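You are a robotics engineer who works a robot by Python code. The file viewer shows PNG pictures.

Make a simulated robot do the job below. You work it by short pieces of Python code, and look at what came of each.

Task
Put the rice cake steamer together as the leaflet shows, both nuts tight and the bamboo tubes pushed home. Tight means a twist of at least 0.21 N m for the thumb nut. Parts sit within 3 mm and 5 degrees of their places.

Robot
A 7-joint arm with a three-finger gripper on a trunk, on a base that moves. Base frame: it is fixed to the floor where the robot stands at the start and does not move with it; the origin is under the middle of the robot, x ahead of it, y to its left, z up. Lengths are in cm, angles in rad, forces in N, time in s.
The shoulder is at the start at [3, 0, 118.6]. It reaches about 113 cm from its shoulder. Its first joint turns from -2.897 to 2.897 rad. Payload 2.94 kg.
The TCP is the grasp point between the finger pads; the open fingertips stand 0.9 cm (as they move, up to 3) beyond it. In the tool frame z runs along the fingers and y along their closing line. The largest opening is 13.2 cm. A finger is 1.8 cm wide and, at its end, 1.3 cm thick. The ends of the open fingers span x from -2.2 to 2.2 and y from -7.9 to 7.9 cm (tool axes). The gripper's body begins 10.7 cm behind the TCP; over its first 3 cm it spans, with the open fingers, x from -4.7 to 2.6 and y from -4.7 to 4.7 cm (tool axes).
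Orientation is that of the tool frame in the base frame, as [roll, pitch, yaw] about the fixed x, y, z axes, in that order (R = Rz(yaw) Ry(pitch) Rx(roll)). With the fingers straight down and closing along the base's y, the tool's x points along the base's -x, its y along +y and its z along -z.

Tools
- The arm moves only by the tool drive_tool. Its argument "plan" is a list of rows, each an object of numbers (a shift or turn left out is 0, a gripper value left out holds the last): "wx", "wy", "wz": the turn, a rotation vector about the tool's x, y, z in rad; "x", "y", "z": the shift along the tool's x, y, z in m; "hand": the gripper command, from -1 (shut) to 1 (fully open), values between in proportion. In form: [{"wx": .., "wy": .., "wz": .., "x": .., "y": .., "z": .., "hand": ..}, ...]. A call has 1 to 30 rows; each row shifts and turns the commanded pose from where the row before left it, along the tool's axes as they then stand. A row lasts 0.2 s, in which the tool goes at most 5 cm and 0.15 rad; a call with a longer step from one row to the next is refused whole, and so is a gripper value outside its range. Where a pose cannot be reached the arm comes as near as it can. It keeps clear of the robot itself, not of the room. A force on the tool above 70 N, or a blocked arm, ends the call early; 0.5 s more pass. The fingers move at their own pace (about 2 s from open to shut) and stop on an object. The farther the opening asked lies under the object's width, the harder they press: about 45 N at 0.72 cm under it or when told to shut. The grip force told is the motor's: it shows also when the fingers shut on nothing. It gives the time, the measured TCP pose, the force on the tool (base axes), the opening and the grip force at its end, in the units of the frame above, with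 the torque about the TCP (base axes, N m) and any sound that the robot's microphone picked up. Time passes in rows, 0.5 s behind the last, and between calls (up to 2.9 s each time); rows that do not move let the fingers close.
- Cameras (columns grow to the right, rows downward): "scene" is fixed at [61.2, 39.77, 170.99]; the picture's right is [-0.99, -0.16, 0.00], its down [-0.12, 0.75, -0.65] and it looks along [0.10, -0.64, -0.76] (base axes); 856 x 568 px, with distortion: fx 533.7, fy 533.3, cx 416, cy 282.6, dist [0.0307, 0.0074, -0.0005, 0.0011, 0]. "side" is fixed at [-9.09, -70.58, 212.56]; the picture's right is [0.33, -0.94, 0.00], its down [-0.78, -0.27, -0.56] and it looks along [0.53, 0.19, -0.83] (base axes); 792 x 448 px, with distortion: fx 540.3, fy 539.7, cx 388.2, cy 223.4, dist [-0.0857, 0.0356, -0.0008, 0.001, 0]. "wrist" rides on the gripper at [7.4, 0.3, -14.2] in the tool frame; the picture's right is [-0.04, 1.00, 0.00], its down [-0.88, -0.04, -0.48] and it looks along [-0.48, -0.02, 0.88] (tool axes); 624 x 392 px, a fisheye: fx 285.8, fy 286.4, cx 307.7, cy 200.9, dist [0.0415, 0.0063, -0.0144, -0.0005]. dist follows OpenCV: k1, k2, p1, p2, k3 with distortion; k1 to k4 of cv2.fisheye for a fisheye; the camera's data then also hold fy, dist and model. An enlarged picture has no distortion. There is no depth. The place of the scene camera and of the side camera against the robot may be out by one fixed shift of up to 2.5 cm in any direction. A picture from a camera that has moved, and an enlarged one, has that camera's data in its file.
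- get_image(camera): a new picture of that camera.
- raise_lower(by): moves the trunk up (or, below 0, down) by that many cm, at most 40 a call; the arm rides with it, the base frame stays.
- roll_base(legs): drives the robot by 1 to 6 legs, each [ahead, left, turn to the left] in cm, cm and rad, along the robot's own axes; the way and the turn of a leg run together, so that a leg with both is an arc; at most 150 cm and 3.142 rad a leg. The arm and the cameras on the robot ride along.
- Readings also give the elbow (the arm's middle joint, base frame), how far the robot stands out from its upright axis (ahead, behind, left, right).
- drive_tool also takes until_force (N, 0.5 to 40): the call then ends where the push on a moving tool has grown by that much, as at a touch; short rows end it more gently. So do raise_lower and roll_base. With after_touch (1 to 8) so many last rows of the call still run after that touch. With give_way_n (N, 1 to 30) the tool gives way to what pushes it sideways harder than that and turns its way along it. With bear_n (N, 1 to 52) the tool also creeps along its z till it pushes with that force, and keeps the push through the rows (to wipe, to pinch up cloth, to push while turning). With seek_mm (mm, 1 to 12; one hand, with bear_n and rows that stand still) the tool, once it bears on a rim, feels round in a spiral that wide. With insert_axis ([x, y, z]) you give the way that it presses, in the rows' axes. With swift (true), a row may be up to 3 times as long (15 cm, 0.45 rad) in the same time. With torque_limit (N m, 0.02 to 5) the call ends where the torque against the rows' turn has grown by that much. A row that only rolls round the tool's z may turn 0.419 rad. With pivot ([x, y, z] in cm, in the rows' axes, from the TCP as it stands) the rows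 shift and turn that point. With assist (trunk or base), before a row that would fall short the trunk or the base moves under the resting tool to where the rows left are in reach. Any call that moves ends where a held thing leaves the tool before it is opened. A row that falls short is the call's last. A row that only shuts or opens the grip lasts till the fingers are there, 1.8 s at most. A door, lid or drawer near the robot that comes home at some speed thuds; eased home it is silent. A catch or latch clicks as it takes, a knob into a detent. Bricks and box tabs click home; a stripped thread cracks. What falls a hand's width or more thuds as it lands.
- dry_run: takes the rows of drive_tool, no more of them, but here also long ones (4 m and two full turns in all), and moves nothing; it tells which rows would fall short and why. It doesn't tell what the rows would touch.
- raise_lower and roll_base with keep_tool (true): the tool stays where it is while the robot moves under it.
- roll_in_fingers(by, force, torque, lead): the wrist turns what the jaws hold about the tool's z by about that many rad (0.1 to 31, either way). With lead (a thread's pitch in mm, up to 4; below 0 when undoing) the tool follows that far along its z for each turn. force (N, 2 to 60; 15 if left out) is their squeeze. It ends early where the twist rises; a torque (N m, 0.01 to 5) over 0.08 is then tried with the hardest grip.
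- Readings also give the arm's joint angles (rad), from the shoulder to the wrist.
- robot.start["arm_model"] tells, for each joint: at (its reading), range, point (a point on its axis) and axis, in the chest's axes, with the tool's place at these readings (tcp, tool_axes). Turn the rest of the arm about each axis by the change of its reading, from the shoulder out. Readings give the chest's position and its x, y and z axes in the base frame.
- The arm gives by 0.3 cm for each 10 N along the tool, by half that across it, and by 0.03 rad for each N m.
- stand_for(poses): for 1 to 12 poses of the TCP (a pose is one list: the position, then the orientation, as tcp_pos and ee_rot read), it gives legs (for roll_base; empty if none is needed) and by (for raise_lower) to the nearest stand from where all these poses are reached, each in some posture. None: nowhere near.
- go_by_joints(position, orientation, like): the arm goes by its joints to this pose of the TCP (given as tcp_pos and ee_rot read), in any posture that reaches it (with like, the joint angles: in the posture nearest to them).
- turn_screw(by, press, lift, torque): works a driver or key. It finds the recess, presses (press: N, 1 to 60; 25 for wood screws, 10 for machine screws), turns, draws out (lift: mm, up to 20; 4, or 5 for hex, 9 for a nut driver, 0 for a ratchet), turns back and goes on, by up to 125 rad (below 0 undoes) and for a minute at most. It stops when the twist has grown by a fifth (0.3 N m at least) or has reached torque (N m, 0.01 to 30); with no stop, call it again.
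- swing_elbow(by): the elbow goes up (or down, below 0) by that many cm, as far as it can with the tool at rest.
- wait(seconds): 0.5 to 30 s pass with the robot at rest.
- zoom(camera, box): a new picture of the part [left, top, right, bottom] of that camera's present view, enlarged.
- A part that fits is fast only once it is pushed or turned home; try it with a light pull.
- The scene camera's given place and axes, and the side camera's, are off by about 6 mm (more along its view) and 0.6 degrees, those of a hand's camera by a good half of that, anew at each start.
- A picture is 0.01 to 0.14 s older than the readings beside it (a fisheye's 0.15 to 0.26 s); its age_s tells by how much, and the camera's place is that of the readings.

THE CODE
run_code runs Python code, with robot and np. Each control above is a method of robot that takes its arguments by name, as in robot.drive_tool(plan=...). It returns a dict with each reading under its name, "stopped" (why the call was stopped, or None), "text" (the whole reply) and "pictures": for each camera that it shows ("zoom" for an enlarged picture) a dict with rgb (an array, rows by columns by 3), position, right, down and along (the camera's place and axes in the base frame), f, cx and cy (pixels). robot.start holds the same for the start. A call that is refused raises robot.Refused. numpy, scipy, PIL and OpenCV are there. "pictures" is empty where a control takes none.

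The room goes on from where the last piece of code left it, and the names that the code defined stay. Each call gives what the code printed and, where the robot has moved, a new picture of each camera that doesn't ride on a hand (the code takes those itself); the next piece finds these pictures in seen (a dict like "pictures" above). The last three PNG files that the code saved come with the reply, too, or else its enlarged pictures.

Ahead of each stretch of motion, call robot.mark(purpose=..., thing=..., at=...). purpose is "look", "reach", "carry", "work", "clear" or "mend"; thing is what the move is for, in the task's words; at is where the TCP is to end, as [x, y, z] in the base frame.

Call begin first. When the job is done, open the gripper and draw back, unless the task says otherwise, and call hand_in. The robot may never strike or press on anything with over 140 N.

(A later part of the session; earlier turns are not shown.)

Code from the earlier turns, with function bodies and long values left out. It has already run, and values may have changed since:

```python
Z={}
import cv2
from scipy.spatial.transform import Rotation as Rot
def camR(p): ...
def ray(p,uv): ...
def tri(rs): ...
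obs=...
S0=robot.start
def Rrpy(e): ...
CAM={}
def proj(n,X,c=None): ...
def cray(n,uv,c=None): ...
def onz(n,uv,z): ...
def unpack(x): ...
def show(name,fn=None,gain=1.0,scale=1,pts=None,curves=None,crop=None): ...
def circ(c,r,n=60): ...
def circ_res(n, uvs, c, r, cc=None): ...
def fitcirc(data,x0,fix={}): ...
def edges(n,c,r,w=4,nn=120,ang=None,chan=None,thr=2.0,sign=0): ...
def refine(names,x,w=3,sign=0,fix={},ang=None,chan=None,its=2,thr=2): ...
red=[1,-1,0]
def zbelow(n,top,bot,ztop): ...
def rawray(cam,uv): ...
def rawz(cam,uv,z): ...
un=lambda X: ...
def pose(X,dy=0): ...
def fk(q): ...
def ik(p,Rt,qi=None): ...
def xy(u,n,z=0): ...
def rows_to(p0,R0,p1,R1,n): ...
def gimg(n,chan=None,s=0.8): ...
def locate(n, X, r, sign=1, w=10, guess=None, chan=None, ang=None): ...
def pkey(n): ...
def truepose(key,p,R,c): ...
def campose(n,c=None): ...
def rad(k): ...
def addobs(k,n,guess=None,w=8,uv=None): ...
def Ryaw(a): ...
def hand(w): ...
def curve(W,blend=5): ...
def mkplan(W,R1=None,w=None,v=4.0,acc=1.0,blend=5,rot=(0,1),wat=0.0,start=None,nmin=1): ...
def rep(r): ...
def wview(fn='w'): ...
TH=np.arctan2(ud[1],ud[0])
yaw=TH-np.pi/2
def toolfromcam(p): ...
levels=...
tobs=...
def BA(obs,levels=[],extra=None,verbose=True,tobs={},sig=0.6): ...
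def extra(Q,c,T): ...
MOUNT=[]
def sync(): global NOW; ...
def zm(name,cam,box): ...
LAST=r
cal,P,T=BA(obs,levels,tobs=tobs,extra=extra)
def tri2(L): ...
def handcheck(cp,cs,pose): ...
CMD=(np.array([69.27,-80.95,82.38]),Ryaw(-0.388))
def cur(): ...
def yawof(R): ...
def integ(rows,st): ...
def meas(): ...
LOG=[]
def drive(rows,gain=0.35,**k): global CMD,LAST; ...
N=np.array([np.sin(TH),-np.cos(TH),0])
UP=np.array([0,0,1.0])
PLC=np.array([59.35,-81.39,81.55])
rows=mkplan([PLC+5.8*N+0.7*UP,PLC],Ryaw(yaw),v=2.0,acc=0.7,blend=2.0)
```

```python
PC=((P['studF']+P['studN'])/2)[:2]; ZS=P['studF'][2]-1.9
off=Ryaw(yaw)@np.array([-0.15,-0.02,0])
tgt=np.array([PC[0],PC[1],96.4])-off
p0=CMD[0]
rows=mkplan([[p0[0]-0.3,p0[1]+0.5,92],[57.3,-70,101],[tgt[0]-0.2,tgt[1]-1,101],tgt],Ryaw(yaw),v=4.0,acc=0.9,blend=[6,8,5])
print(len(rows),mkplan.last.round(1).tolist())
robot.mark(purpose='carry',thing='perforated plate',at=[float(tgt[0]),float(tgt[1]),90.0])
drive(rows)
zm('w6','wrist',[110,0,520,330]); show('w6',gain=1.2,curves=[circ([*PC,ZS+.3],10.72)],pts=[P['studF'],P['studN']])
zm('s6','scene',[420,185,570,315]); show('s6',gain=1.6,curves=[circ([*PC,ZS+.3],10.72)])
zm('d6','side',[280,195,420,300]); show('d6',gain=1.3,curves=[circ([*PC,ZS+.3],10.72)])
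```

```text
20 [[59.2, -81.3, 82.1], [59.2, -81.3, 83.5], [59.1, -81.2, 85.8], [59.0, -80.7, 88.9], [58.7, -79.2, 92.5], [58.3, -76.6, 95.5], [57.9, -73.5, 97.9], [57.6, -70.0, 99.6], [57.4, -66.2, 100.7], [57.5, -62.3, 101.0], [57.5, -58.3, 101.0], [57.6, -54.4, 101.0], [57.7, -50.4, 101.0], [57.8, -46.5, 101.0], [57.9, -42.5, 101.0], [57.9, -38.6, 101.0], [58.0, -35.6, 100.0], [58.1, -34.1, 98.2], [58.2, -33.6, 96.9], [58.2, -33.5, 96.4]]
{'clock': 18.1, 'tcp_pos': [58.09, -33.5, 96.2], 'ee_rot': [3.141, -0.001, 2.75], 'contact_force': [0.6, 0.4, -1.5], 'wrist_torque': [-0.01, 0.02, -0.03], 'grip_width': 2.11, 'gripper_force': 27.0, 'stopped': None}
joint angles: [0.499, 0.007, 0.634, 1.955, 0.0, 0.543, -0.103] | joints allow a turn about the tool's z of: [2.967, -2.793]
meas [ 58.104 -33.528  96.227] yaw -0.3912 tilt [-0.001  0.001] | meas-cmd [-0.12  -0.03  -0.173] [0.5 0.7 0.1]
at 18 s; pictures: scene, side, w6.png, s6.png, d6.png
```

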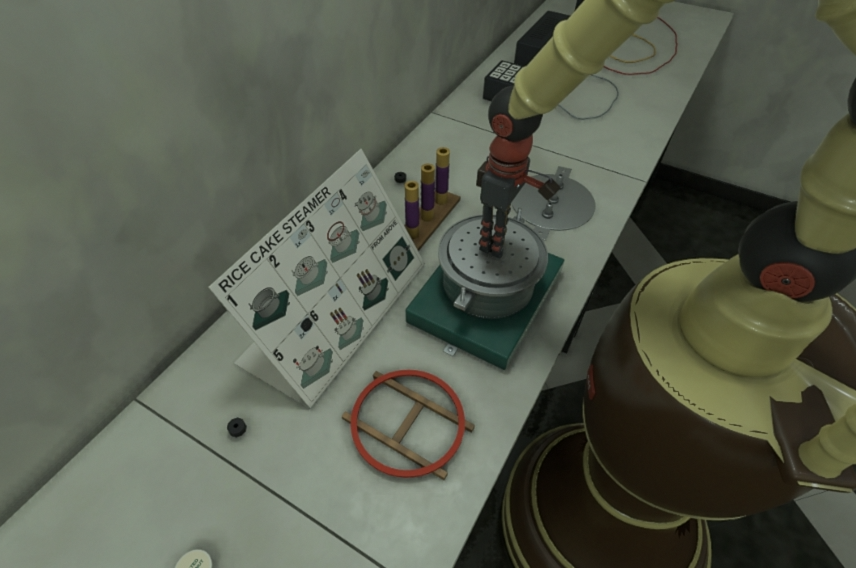

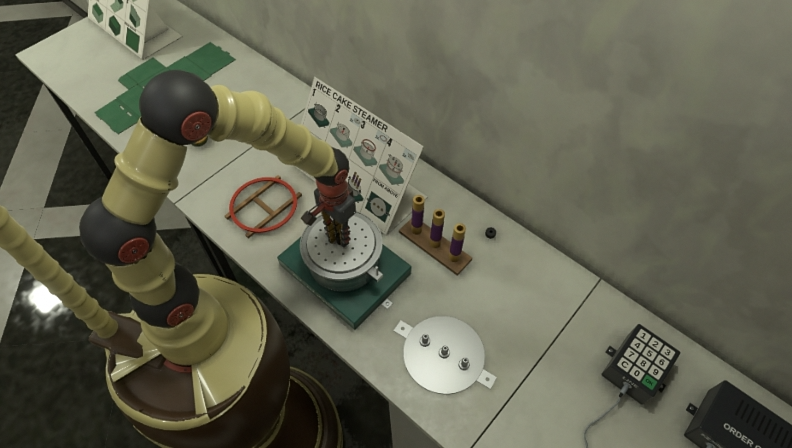

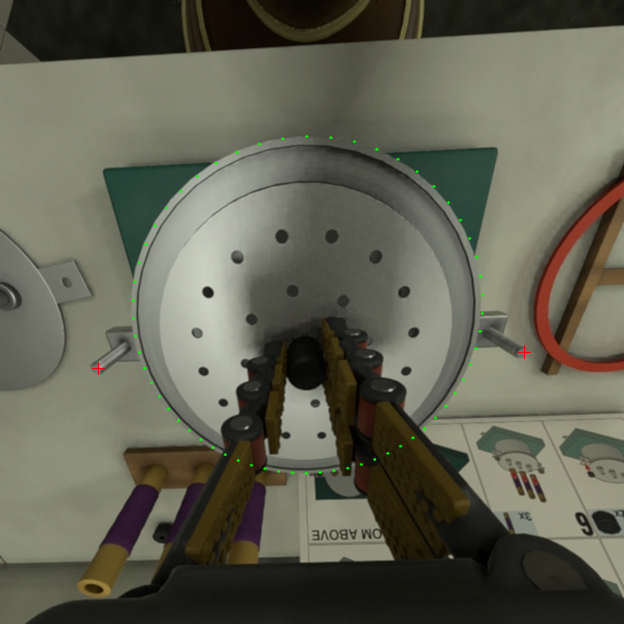

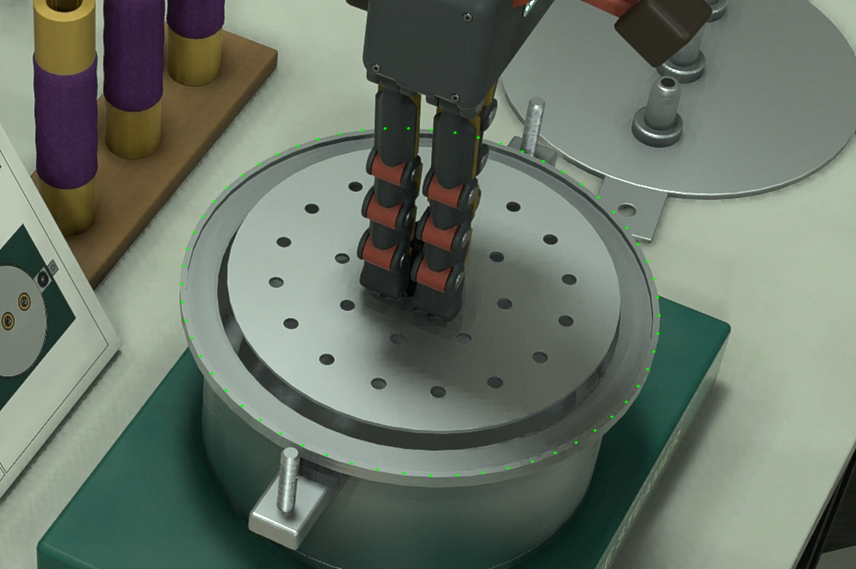

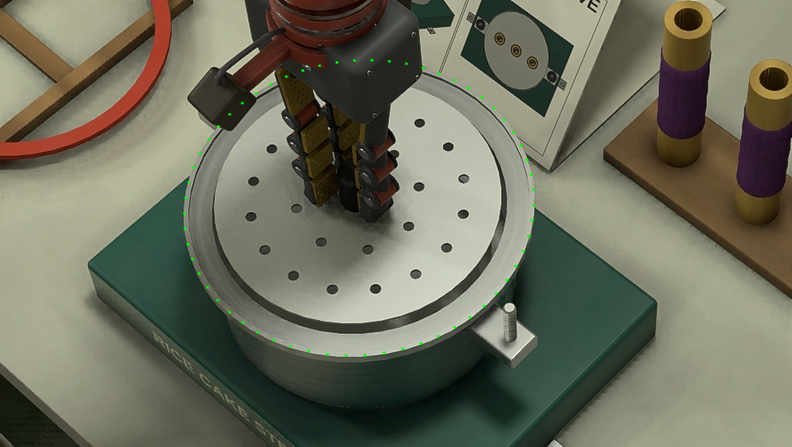

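```python
hs=[(355,186),(311.5,209),(284,242),(276.5,282),(291,323),(326.5,359),(378.5,383),(438,392),(495,382),(540,357),(566,321),(569,279),(550,239),(513,206)]
hd=[(272,148.5),(253.5,181),(251,216.5),(265,250),(293.5,275.5),(332.5,289),(376,289),(416,274),(446.5,247.5),(463.5,214),(464,179),(448,147),(420,123)]
x,e=fitcirc([('s6',hs),('d6',hd)],[*PC,93.5,6.61]); print('plate',x,e)
for it in range(2):
    data=[(n,edges(n,[*PC,ZS],9.05,w=4,sign=1)) for n in ['s_pot','d_pot','s_rimF','s_rimN']]
    y,e=fitcirc(data,[*PC,ZS,9.05]); print('pot',y,e)
zm('w6_F','wrist',[95,170,175,250]); show('w6_F',gain=1.3,pts=[P['studF']])
zm('w6_N','wrist',[450,165,530,245]); show('w6_N',gain=1.3,pts=[P['studN']])
zm('w6_ring','wrist',[470,60,624,260]); show('w6_ring',gain=1.3)
print(proj('w6_F',P['studF']),proj('w6_N',P['studN']))
```

```text
plate [ 58.22  -33.598  93.413   6.59 ] 0.24333950868906096
pot [ 58.359 -33.56   92.461   9.067] 0.6452907641102047
pot [ 58.359 -33.56   92.461   9.067] 0.6452907641102047
[366.667 191.061] [344.566 146.315]
at 18 s; pictures: w6_F.png, w6_N.png, w6_ring.png
```

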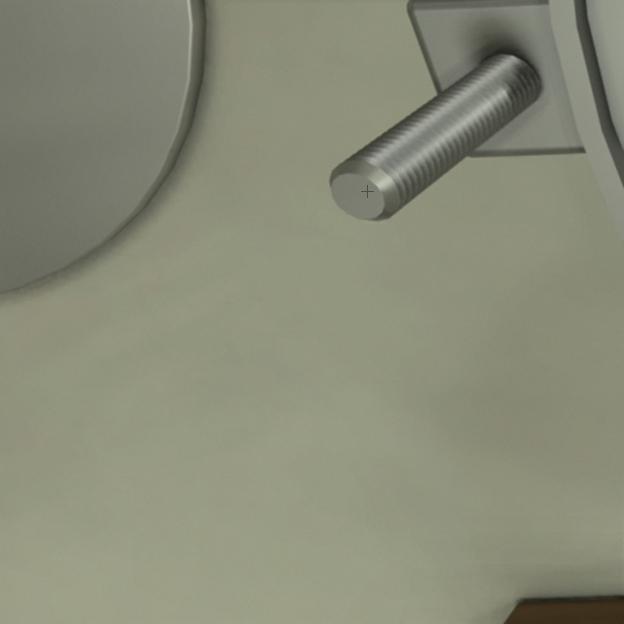

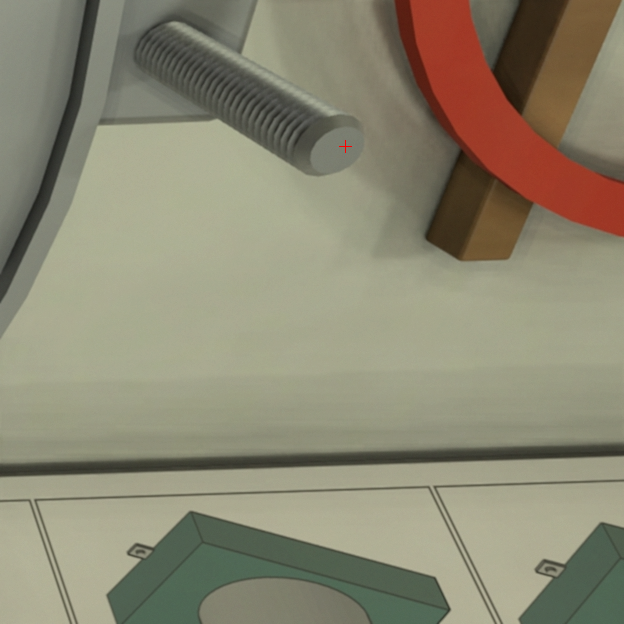

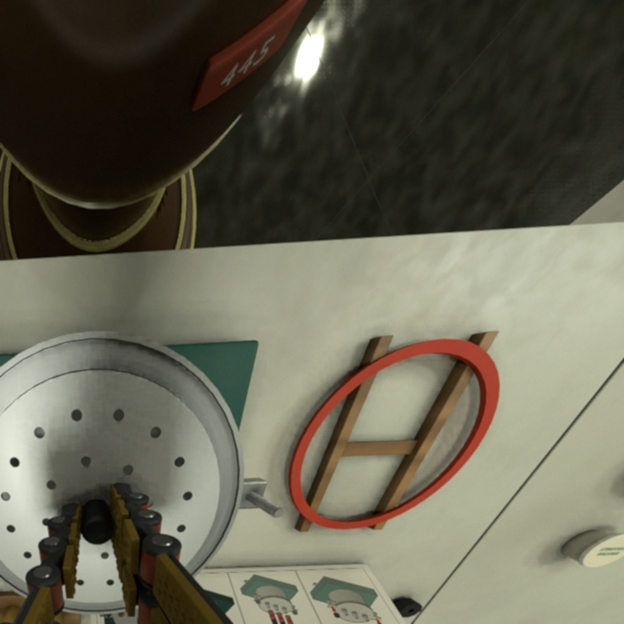

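```python
addobs('studF','w6_F',uv=(358,196)); addobs('studN','w6_N',uv=(336,150))
st=cur(); R=st[1]
def wrow(d,R,**k):
    t=R.T@np.array(d,float)/100; return dict(x=float(t[0]),y=float(t[1]),z=float(t[2]),**k)
rows=[wrow([0.14,0.04,-0.3],R)]+[wrow([0,0,-0.5],R)]*10+[wrow([0,0,-0.3],R)]*2+[wrow([0,0,-0.15],R)]*6
robot.mark(purpose='carry',thing='perforated plate',at=[58.25,-33.5,90.0])
drive(rows,until_force=4)
zm('s7','scene',[420,185,570,315]); show('s7',gain=1.6)
zm('d7','side',[280,195,420,300]); show('d7',gain=1.3)
zm('w7','wrist',[110,0,520,330]); show('w7',gain=1.2)
```

```text
{'clock': 22.2, 'tcp_pos': [58.4, -33.49, 90.02], 'ee_rot': [3.141, -0.001, 2.75], 'contact_force': [0.7, 0.1, -1.3], 'wrist_torque': [-0.01, 0.0, 0.02], 'grip_width': 2.11, 'gripper_force': 26.3, 'stopped': "stopped in row 18: the force on the tool changed by as much as was asked; the commanded pose now lies on the row's line, as far along as the tool got"}
joint angles: [0.496, 0.11, 0.705, 1.911, 0.0, 0.41, -0.099] | joints allow a turn about the tool's z of: [2.967, -2.793]
meas [ 58.366 -33.458  89.885] yaw -0.3918 tilt [-0.001  0.001] | meas-cmd [0.044 0.01  0.345] [ 0.3  0.9 -0.5]
at 22 s; pictures: scene, side, s7.png, d7.png, w7.png
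```

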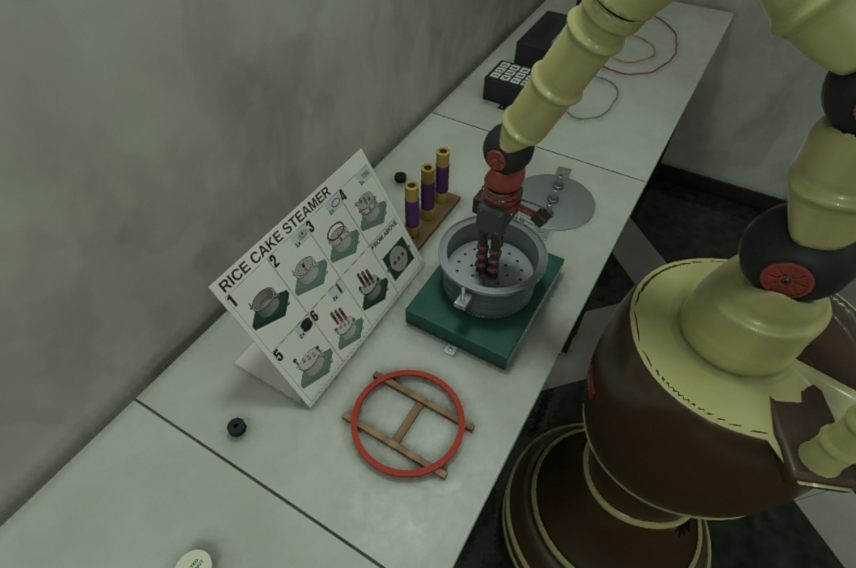

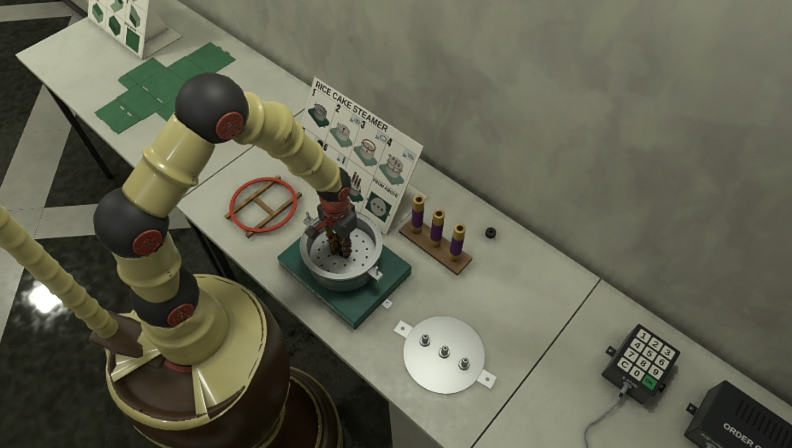

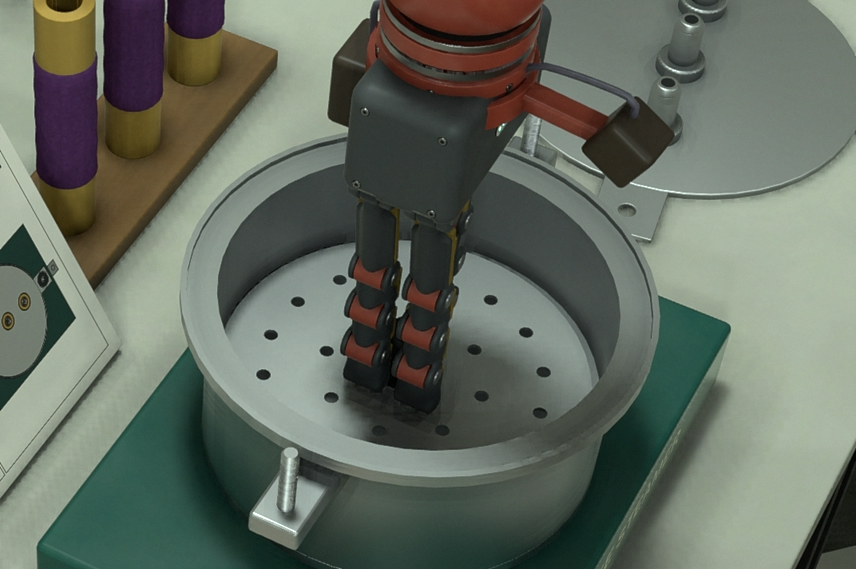

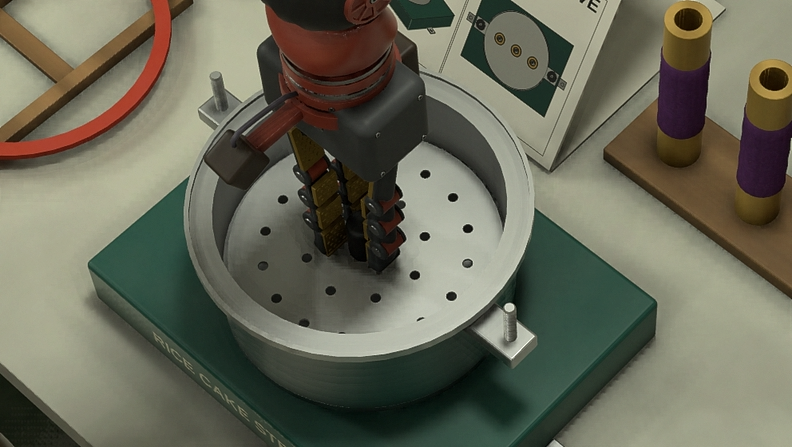

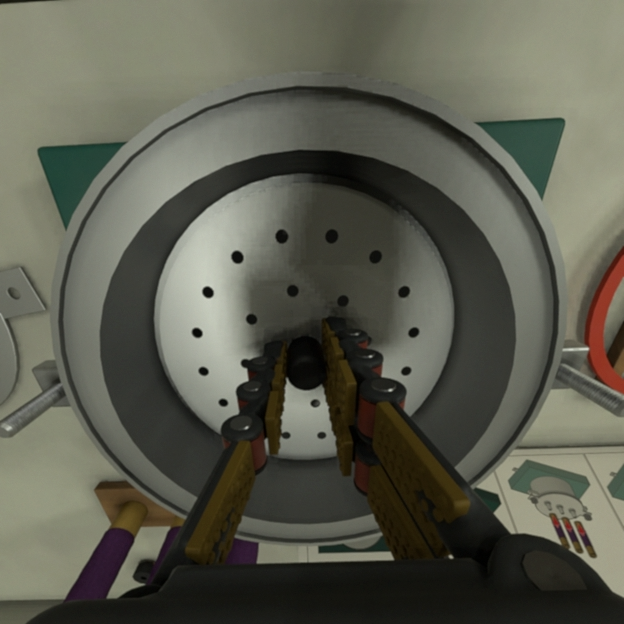

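```python
for nm,k in (('w7_F','studF'),('w7_N','studN')):
    pw=robot.get_image(camera='wrist')['pictures']['wrist']; Z['tmp']=pw; CAM['tmp']=('wrist',toolfromcam(pw))
def wpix(X):
    pw=robot.get_image(camera='wrist')['pictures']['wrist']; Z['tmp']=pw; CAM['tmp']=('wrist',toolfromcam(pw))
    o,R=campose('tmp'); q=(np.array(X,float)-o)@R; r=np.hypot(q[0],q[1]); th=np.arctan2(r,q[2]); k=pw['dist']
    td=th*(1+k[0]*th**2+k[1]*th**4+k[2]*th**6+k[3]*th**8); return np.array([pw['f']*td*q[0]/r+pw['cx'],pw['fy']*td*q[1]/r+pw['cy']])
def look(name,cam,X,half):
    if cam=='wrist': c=wpix(X); hx=hy=half; W_,H_=624,392
    else:
        p=S0['pictures'][cam]; o,R=campose({'scene':'s_all','side':'d_all'}[cam]); q=(np.array(X,float)-o)@R
        c=cv2.projectPoints(q[None],np.zeros(3),np.zeros(3),np.array([[p['f'],0,p['cx']],[0,p['fy'],p['cy']],[0,0,1]]),p['dist'])[0][0,0]
        H_,W_=p['rgb'].shape[:2]; hx=half; hy=half*H_/W_
    return zm(name,cam,[max(0,c[0]-hx),max(0,c[1]-hy),min(W_,c[0]+hx),min(H_,c[1]+hy)])
look('w7_F','wrist',P['studF'],40); show('w7_F',gain=1.3,pts=[P['studF']])
look('w7_N','wrist',P['studN'],40); show('w7_N',gain=1.3,pts=[P['studN']])
print(proj('w7_F',P['studF']),proj('w7_N',P['studN']))
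look('d_ring2','side',[70.5,-2,80],50); show('d_ring2',gain=1.3)
```

```text
[367.067 284.438] [251.007 291.728]
at 22 s; pictures: w7_F.png, w7_N.png, d_ring2.png
```

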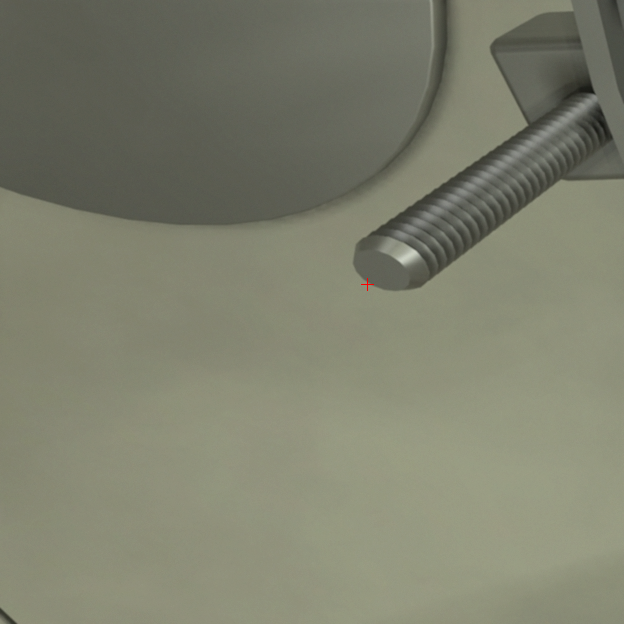

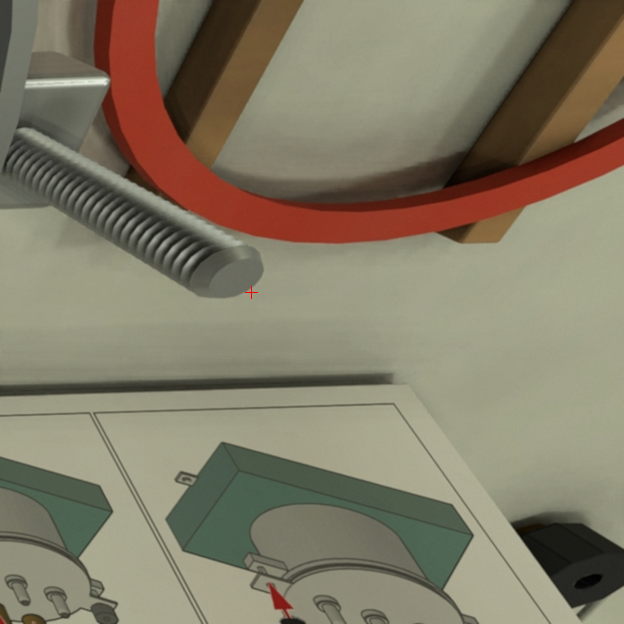

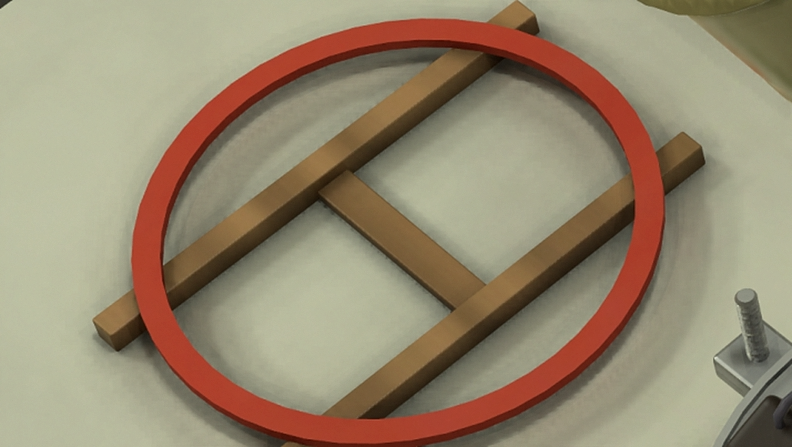

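```python
addobs('studF','w7_F',uv=(383,270)); addobs('studN','w7_N',uv=(236,275)); addobs('studN','d_ring2',uv=(745,296))
tobs['sc1']+=[('s7',(365,112))]; tobs['sc2']+=[('s7',(443,141)),('s6',(468,17))]; tobs['sc3']+=[('s7',(356,184)),('s6',(376,68))]; tobs['sc4']+=[('s7',(431,213)),('s6',(455,97))]
tobs['tipSo']=[o for o in tobs['tipSo']]
tobs['capP3']=[('s_tip3',(438,315)),('d_tip3',(267,194)),('w3_tip',(477,269))]; tobs['capS3']=[('s_tip3',(505,168)),('d_tip3',(481,296)),('w3_tip',(93,361))]
addobs('nutF','w3_nut',uv=(323.5,336))
obs['stand1']=[('s_ringtop',(155,102)),('d_ring2',(683,131)),('w6_N',(462,259))]
obs['stand2']=[('s_ring',(145,227)),('d_ring2',(518,0.5)),('w7_N',(465,242))]
del obs['stand1'],obs['stand2']
PSIG=np.array([.1,.1,.1,.002,.002,.002])
cal,P,T=BA(obs,levels,tobs=tobs,extra=extra)
print(np.linalg.norm(P['studF']-P['studN']),np.linalg.norm(P['holeF']-P['holeN']))
x=np.array([70.6,-1.9,80.1,10.25])
for it in range(3):
    data=[('s_ring',edges('s_ring',x[:3],x[3],w=12 if it==0 else 4,chan=red,sign=-1,ang=np.arange(185,355,2))),('d_ring2',edges('d_ring2',x[:3],x[3],w=14 if it==0 else 4,chan=red,sign=-1,ang=np.arange(-45,125,2)))]
    x,e=fitcirc(data,x); print(x,e)
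RING=x
print('inner top',refine(['s_ring'],[*x[:3],9.15],chan=red,sign=1,ang=np.arange(10,170,2),fix={2:x[2],0:x[0],1:x[1]},w=6))
print('inner top',refine(['d_ring2'],[*x[:3],9.15],chan=red,sign=1,ang=np.arange(140,300,2),fix={2:x[2],0:x[0],1:x[1]},w=6))
print('inner bot',refine(['d_ring2'],[*x[:2],x[2]-.45,9.17],chan=red,sign=1,ang=np.arange(0,80,2),fix={3:9.17,0:x[0],1:x[1]},w=6))
print('inner bot',refine(['s_ringtop'],[*x[:2],x[2]-.45,9.17],chan=red,sign=1,ang=np.arange(230,310,2),fix={3:9.17,0:x[0],1:x[1]},w=6))
PC=((P['studF']+P['studN'])/2)[:2]
y,e=fitcirc([(n,edges(n,[*PC,ZS],9.05,w=5,sign=1)) for n in ['s_pot','d_pot','s_rimF','s_rimN']],[*PC,ZS,9.05]); print('pot',y,e,PC); POTIN=y
f={0:y[0],1:y[1]}
print('lip in top',refine(['s_rimF','s_pot'],[*y[:2],y[2]+.28,10.46],sign=1,fix=f,ang=np.arange(170,340,2),w=3))
for u in [(145,227),(279,48),(712,287),(591,494)]: print(un(onz('s_ring',u,x[2]-.45))-un(x[:3]))
```

```text
wrist [-0.498  0.184  0.215] [ 0.31  -4.332 -0.02 ] [0.026 0.145 0.265] shift [ 0.767  0.483 -0.908]
[ 33.8  -36.7  118.45] [-0.019 -0.027  0.002] [-0.851  0.917  0.196]
[ 51.89 -50.31 118.34] [0.062 0.211 0.036] [-0.098  1.386 -0.771]
[ 58.12 -33.56  96.25] [-0.024  0.054 -0.079] [3.035 0.583 1.42 ]
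[ 58.33 -33.43  89.75] [ 0.029 -0.059  0.162] [ 0.198 -1.971 -0.453]
[ 68.94 -79.96  91.18] [-0.036 -0.072 -0.132] [-3.842 -2.823  0.264]
[ 69.19 -81.13  82.31] [0.043 0.097 0.026] [-0.744  1.122 -1.411]
holeF [ 40.647 -79.256  78.64 ] [0.08 0.08 0.31] [0.6 0.3 0.5 0.6]
holeN [ 46.644 -54.768  78.655] [0.07 0.06 0.31] [0.2 0.6 1.1 0.5 0.9]
nozF [ 42.278 -72.64   82.313] [0.07 0.07 0.31] [0.3 0.5 0.7 0.3]
nozM [ 43.66  -67.002  82.315] [0.07 0.06 0.31] [0.1 0.4 0.4 0.5]
nozN [ 45.04  -61.369  82.321] [0.06 0.06 0.31] [0.1 0.5 0.1 0.2 0.6]
studF [ 53.535 -45.22   94.303] [0.05 0.06 0.31] [0.6 0.7 0.5 0.4 2.1 0.1 0. ]
studN [ 63.145 -21.956  94.289] [0.07 0.07 0.31] [0.7 1.  1.9 0.3 0.1 0.2 0.2]
tubeN [ 76.937 -48.876  94.706] [0.06 0.06 0.31] [0.3 0.6 1.  0.1 1.4]
tubeM [ 74.261 -55.329  94.711] [0.06 0.06 0.31] [0.3 0.4 0.7 0.1 1.1]
tubeF [ 71.574 -61.785  94.711] [0.06 0.06 0.31] [0.5 0.3 0.8 0.2 0.6]
nutF [ 83.365 -69.653  80.158] [0.08 0.08 0.32] [0.3 0.1 1.8 0.1]
knob [ 69.309 -80.79   81.411] [0.08 0.1  0.32] [0.6 1. ]
nutN [100.729   3.816  80.153] [0.13 0.12 0.32] [0.2 0.2 0.4]
ph0 [ 62.785 -79.39   78.54 ] [0.08 0.07 0.32] [0.4 0.4 0.3 0.3]
sc1 [ -1.688   4.559 -16.525] [0.1 0.6 0.7 0.7]
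sc2 [  1.708   4.562 -16.528] [0.6 0.6 1.8 0.8 0.2]
sc3 [ -1.691   4.595 -12.553] [0.4 0.5 1.9 0.4 0.2]
sc4 [  1.701   4.602 -12.566] [1.  0.2 0.5 0.3 0.4]
capP [ 2.274  3.563 -0.371] [1.  0.8 0.3]
capP2 [ 2.292  3.666 -3.043] [0.3 1.6 0.9]
capS [ 0.961 -3.589 -0.359] [0.6 0.4 0.9]
capS2 [ 1.002 -3.632 -3.049] [0.8 0.7 0.5]
tipP [2.098 2.317 2.546] [0.5 1.1]
tipS [ 0.835 -2.38   2.479] [1.2 2.9 0.3]
tipSo [ 0.861 -6.62   0.281] [0.2 1. ]
tipPo [ 2.298  6.45  -0.021] [0.5 1.8]
capSo [ 0.921 -7.964 -2.421] [0.2 2.  1.6]
capPo [ 2.332  7.753 -2.643] [0. 0.]
capP3 [ 2.272  3.067 -0.377] [0.7 2.3 0.3]
capS3 [ 0.99  -3.104 -0.421] [0.3 0.5 0.2]
25.170318448761353 25.21121089850716
[70.535 -1.884 79.981 10.296] 0.21815037153748879
[70.535 -1.883 79.98  10.296] 0.20114744135672907
[70.536 -1.883 79.979 10.296] 0.2123343160243643
inner top (array([70.536, -1.883, 79.979,  9.209]), np.float64(0.37), [80])
inner top (array([70.536, -1.883, 79.979,  9.172]), np.float64(0.24), [80])
inner bot (array([70.536, -1.883, 79.531,  9.17 ]), np.float64(0.16), [35])
inner bot (array([70.536, -1.883, 79.509,  9.17 ]), np.float64(0.53), [40])
pot [ 58.345 -33.559  92.373   9.079] 1.0620455587429785 [ 58.34  -33.588]
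lip in top (array([ 58.345, -33.559,  92.646,  10.497]), np.float64(0.23), [61, 85])
[ 4.406 10.644 -0.45 ]
[-5.6   10.593 -0.45 ]
[ -5.341 -10.919  -0.45 ]
[  4.68  -10.778  -0.45 ]
at 22 s; pictures: none, as the robot has not moved
```

```python
def toolray(n,uv):
    o,d=cray(n,uv); p,R=truepose(pkey(n),*CAM[n][1],cal); return R.T@(o-p),R.T@d
def onx(n,uv,x):
    o,d=toolray(n,uv); return o+d*(x-o[0])/d[0]
print(onx('w2_tip',(579,201),2.273),onx('w3_tip',(477,269),2.273),onx('w5_tip',(426,272),2.273),onx('w5_tip',(140,361),0.975))
ud=P['studN']-P['studF']; TH=np.arctan2(ud[1],ud[0]); yaw=TH-np.pi/2
U=np.array([np.cos(TH),np.sin(TH),0]); N=np.array([np.sin(TH),-np.cos(TH),0])
CMD=(np.array([58.34,-33.47,89.93]),Ryaw(-0.3915))
robot.mark(purpose='clear',thing='perforated plate',at=[58.3,-33.5,100.0])
drive([{'hand':hand(3.1)}])
G=RING[:3]-9.61*U; tgt=np.array([G[0],G[1],84.0]); p0=CMD[0]
rows=mkplan([[p0[0],p0[1],101],[G[0],G[1],101],tgt],Ryaw(yaw),w=2.6,wat=0.35,v=4,acc=1.0,blend=[6,8])
print(len(rows),[un(p).round(1).tolist() for p in mkplan.last])
robot.mark(purpose='reach',thing='gasket ring',at=[float(G[0]),float(G[1]),82.1])
drive(rows)
look('w8','wrist',G,70); show('w8',gain=1.4,curves=[circ(RING[:3],RING[3],180),circ(RING[:3],9.19,180)])
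look('s8','scene',G+3*UP,45); show('s8',gain=1.7,curves=[circ(RING[:3],RING[3],180)])
look('d8','side',G+3*UP,35); show('d8',gain=1.5,curves=[circ(RING[:3],RING[3],180)])
```

```text
[ 2.273  3.559 -0.377] [ 2.273  3.062 -0.375] [ 2.273  2.265 -0.415] [ 0.975 -2.326 -0.464]
{'clock': 23.2, 'tcp_pos': [58.34, -33.47, 89.9], 'ee_rot': [3.141, -0.003, 2.75], 'contact_force': [-0.4, 0.9, -0.2], 'wrist_torque': [-0.01, 0.01, 0.01], 'grip_width': 3.11, 'gripper_force': 0.2, 'stopped': None}
mean force: [0.02, -0.27, -0.31] | joint angles: [0.497, 0.112, 0.705, 1.909, 0.0, 0.412, -0.099] | joints allow a turn about the tool's z of: [2.967, -2.793]
meas [ 58.363 -33.523  89.944] yaw -0.391 tilt [-0.003  0.002] | meas-cmd [ 0.023 -0.053  0.014] [1.9 2.5 0.5]
16 [[-8.7, 66.7, 90.5], [-8.7, 66.7, 92.1], [-8.7, 66.7, 94.6], [-8.2, 66.7, 98.0], [-5.5, 66.6, 100.6], [-1.7, 66.5, 101.0], [2.2, 66.4, 101.0], [6.0, 66.2, 101.0], [9.9, 66.1, 100.8], [13.3, 66.0, 99.2], [15.2, 65.9, 95.9], [15.6, 65.9, 92.1], [15.6, 65.9, 88.6], [15.6, 65.9, 86.1], [15.6, 65.9, 84.6], [15.6, 65.9, 84.0]]
{'clock': 27.4, 'tcp_pos': [66.83, -10.72, 84.03], 'ee_rot': [-3.14, 0.009, 2.75], 'contact_force': [-0.7, -0.4, 0.1], 'wrist_torque': [0.02, -0.03, -0.02], 'grip_width': 2.63, 'gripper_force': 0.2, 'stopped': None}
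joint angles: [-0.058, 0.274, 0.738, 1.777, -0.016, 0.342, 0.471] | joints allow a turn about the tool's z of: [2.443, -3.316]
meas [ 66.861 -10.69   84.059] yaw -0.3914 tilt [ 0.007 -0.004] | meas-cmd [-0.005  0.075  0.059] [-4.5 -7.2  0.3]
at 27 s; pictures: scene, side, w8.png, s8.png, d8.png
```

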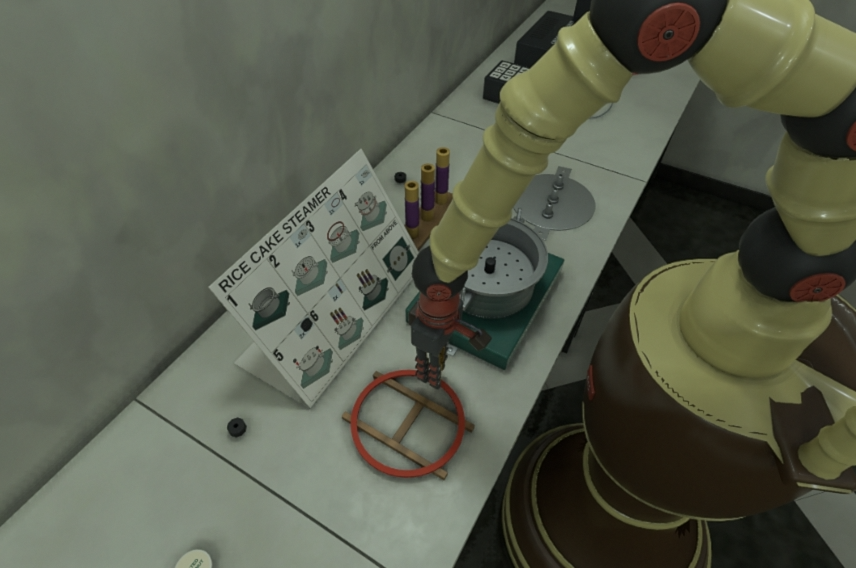

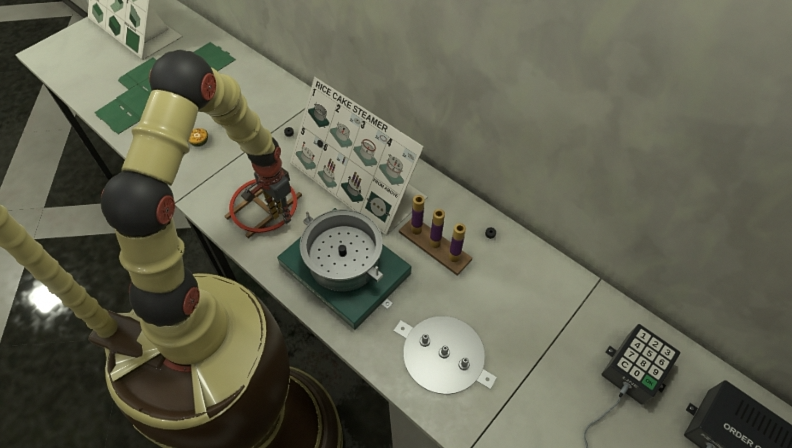

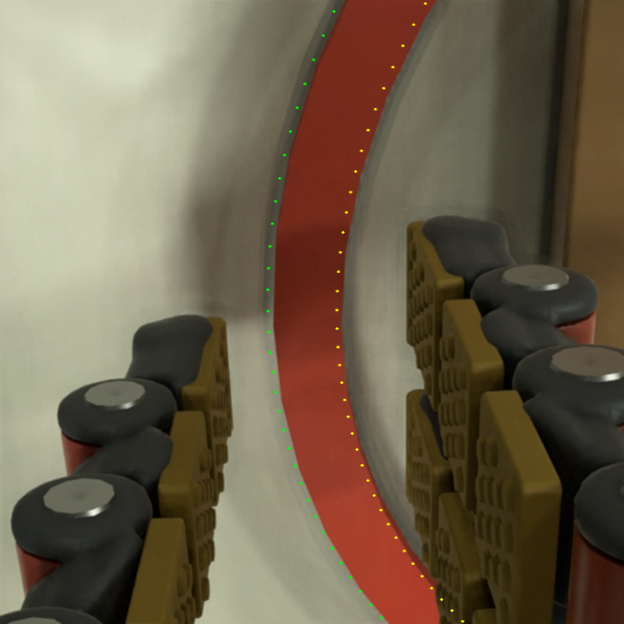

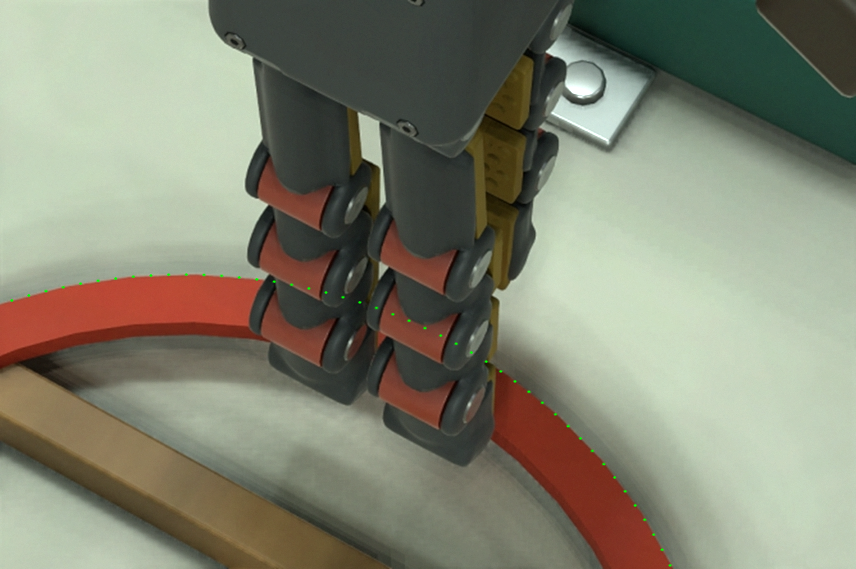

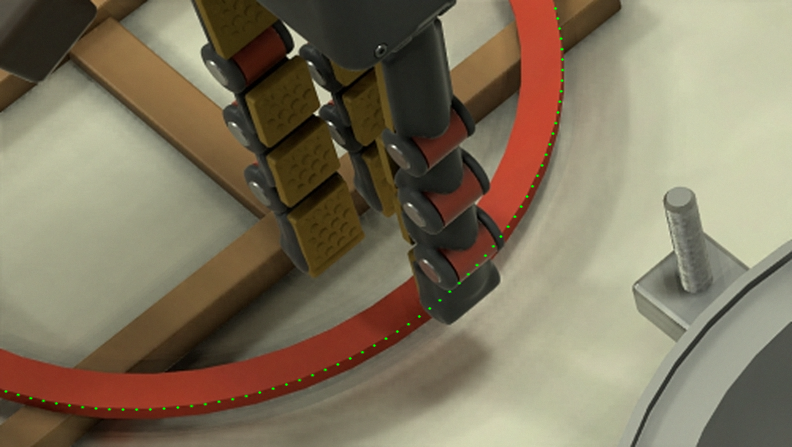

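```python
a,e1=tri2([('s8',(474,405)),('d8',(254,190))]); b,e2=tri2([('s8',(546,177)),('d8',(430,271))])
print(a,e1,b,e2)
m=meas(); cP=onx('w8',(535,277),2.273); cS=onx('w8',(114,394),0.975); print(cP,cS)
print('tcp from caps',a-m[1]@cP,b-m[1]@cS,'meas',m[0],'cmd',CMD[0])
print('tip corners',onx('w8',(409,224),2.1),onx('w8',(225,319),0.835))
t,e=tri2([('s8',(505,289)),('w8',(225,319))]); print(t,e)
o,d=cray('d8',(315,278)); 
# near pair pad corner from the side view, on the plane x_tool=2.1
p=a-m[1]@cP; oo=m[1].T@(o-p); dd=m[1].T@d; print('side view corner',oo+dd*(2.1-oo[0])/dd[0])
look('w8b','wrist',RING[:3]-3*U,170)
x=refine(['w8b'],RING,chan=red,sign=-1,w=5,fix={3:RING[3]},ang=np.arange(150,320,2)); print(x)
x=refine(['w8b'],[*RING[:3],9.19],chan=red,sign=1,w=5,fix={3:9.19},ang=np.arange(190,320,2)); print(x, NOW[0])
show('w8b',gain=1.3,curves=[circ(RING[:3],RING[3],90)])
```

```text
[65.622 -7.403 84.546] [0. 0.] [ 64.885 -12.742  84.344] [0.04 0.04]
[ 2.273  2.562 -0.4  ] [ 0.975 -2.616 -0.416]
tcp from caps [ 66.749 -10.64   84.169] [ 66.788 -10.697  83.932] meas [ 66.861 -10.69   84.059] cmd [ 66.865 -10.739  84.021]
tip corners [2.1   1.33  2.518] [ 0.835 -1.357  2.398]
[ 65.468 -11.505  82.025] [0.04 0.04]
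side view corner [2.1   1.163 2.498]
(array([70.606, -1.848, 79.916, 10.296]), np.float64(0.22), [73])
(array([70.669, -1.867, 79.729,  9.19 ]), np.float64(0.68), [49]) [ 66.892 -10.661  84.088]
at 27 s; pictures: w8b.png
```

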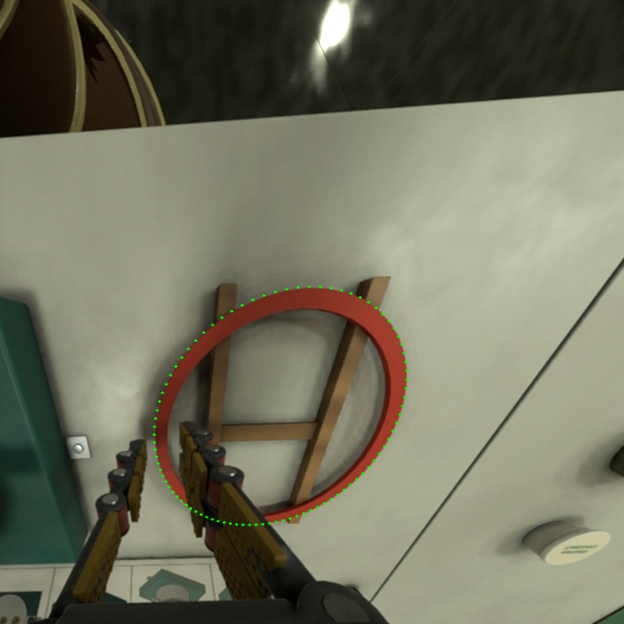

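```python
tgt=CMD[0]+np.array([0.07,-0.08,-2.1])
rows=mkplan([tgt],Ryaw(yaw),v=0.8,acc=0.4); print(len(rows))
robot.mark(purpose='reach',thing='gasket ring',at=tgt.round(2).tolist())
drive(rows+[{'x':0.0},{'hand':hand(0.75)}])
G=tgt-2.3*UP
look('w9','wrist',G,50); show('w9',gain=1.5,curves=[circ(RING[:3],RING[3],180),circ(RING[:3],9.19,180)])
look('s9','scene',G+2*UP,40); show('s9',gain=1.7,curves=[circ(RING[:3],RING[3],180)])
look('d9','side',G+2*UP,33); show('d9',gain=1.5,curves=[circ(RING[:3],RING[3],180)])
```

```text
5
{'clock': 30.2, 'tcp_pos': [66.97, -10.73, 82.0], 'ee_rot': [-3.138, 0.002, 2.752], 'contact_force': [0.8, 0.5, 1.5], 'wrist_torque': [-0.04, -0.22, -0.03], 'grip_width': 1.34, 'gripper_force': 26.2, 'stopped': None}
mean force: [-0.06, 0.12, 0.35] | joint angles: [-0.056, 0.321, 0.752, 1.747, -0.01, 0.318, 0.461] | joints allow a turn about the tool's z of: [2.443, -3.316]
meas [ 66.976 -10.739  81.915] yaw -0.3895 tilt [ 0.001 -0.003] | meas-cmd [ 0.041  0.08  -0.005] [-3.1 -0.5  2.3]
at 30 s; pictures: scene, side, w9.png, s9.png, d9.png
```

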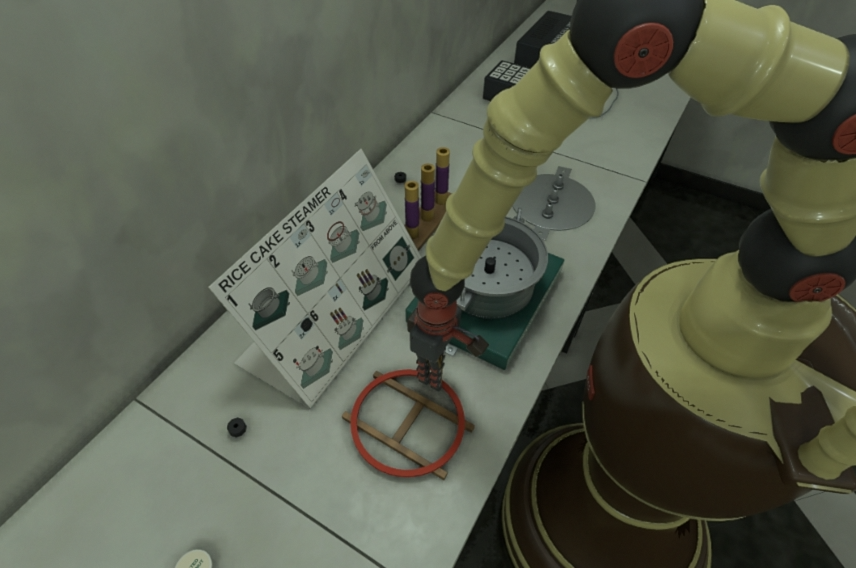

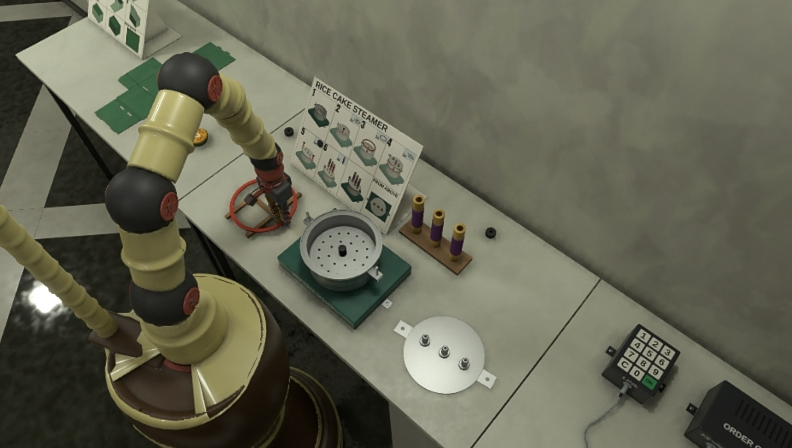

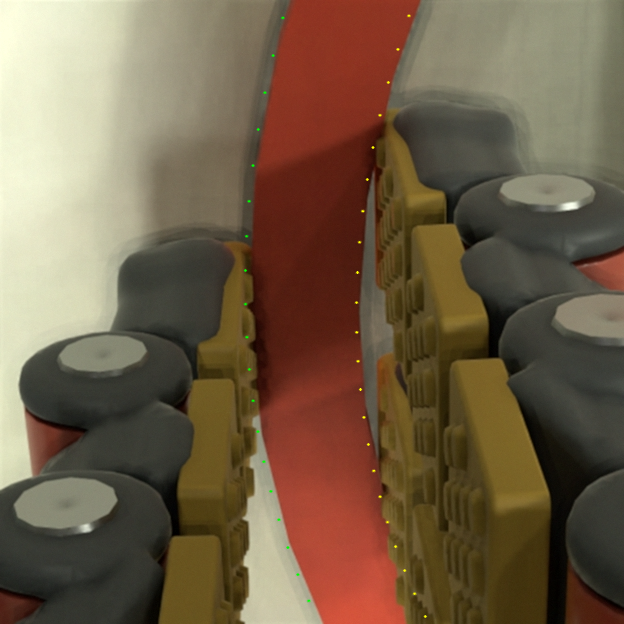

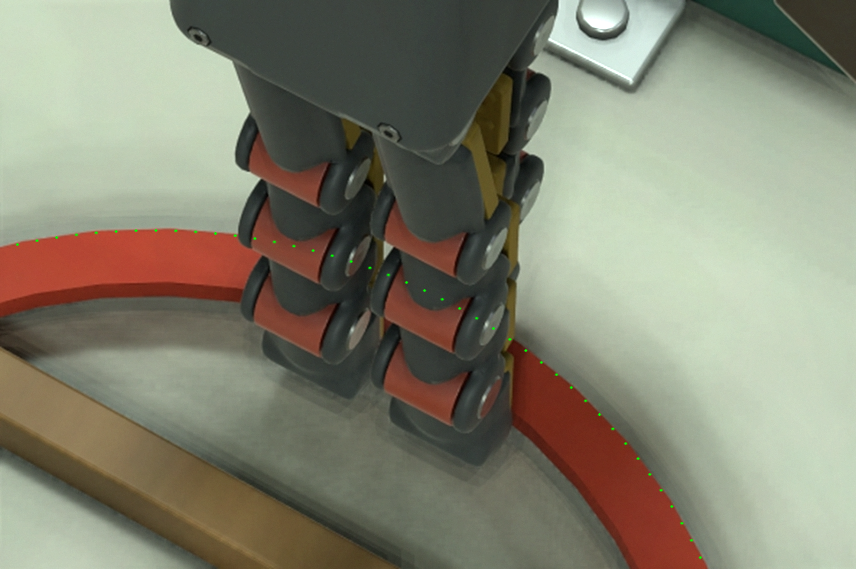

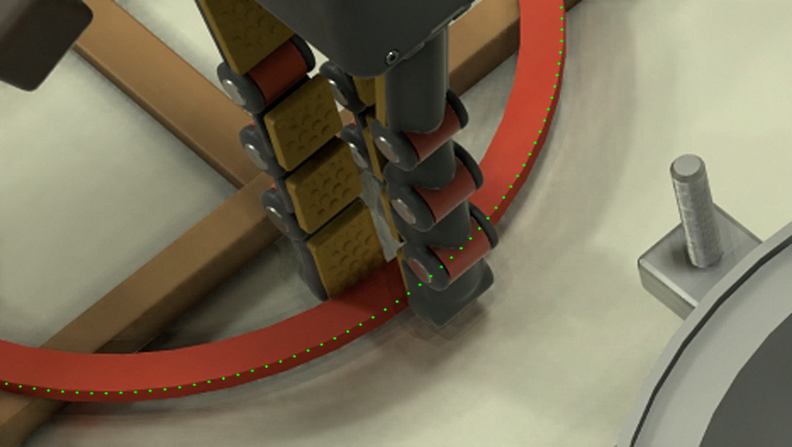

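```python
Rg=CMD[1].copy()
p0=CMD[0]; tgt=p0+np.array([0,0,9.0])
rows=mkplan([tgt],None,v=2.5,acc=0.6); print(len(rows))
robot.mark(purpose='carry',thing='gasket ring',at=[54.0,-24.9,95.5])
drive(rows)
C=RING[:3]+9*UP
look('w10','wrist',C-3*U,170); show('w10',gain=1.4,curves=[circ(C,RING[3],90)])
look('s10','scene',C,110); show('s10',gain=1.7,curves=[circ(C,RING[3],90)])
look('d10','side',C,70); show('d10',gain=1.5,curves=[circ(C,RING[3],90)])
```

```text
8
{'clock': 32.4, 'tcp_pos': [66.93, -10.59, 90.78], 'ee_rot': [-3.137, 0.002, 2.752], 'contact_force': [0.1, 0.1, 0.0], 'wrist_torque': [-0.02, 0.04, -0.02], 'grip_width': 1.34, 'gripper_force': 26.3, 'stopped': None}
joint angles: [-0.058, 0.161, 0.672, 1.829, -0.01, 0.476, 0.464] | joints allow a turn about the tool's z of: [2.443, -3.316]
meas [ 66.909 -10.654  90.771] yaw -0.3894 tilt [-0.001 -0.006] | meas-cmd [-0.04   0.137 -0.148] [-4.6  0.7  1.5]
at 32 s; pictures: scene, side, w10.png, s10.png, d10.png
```

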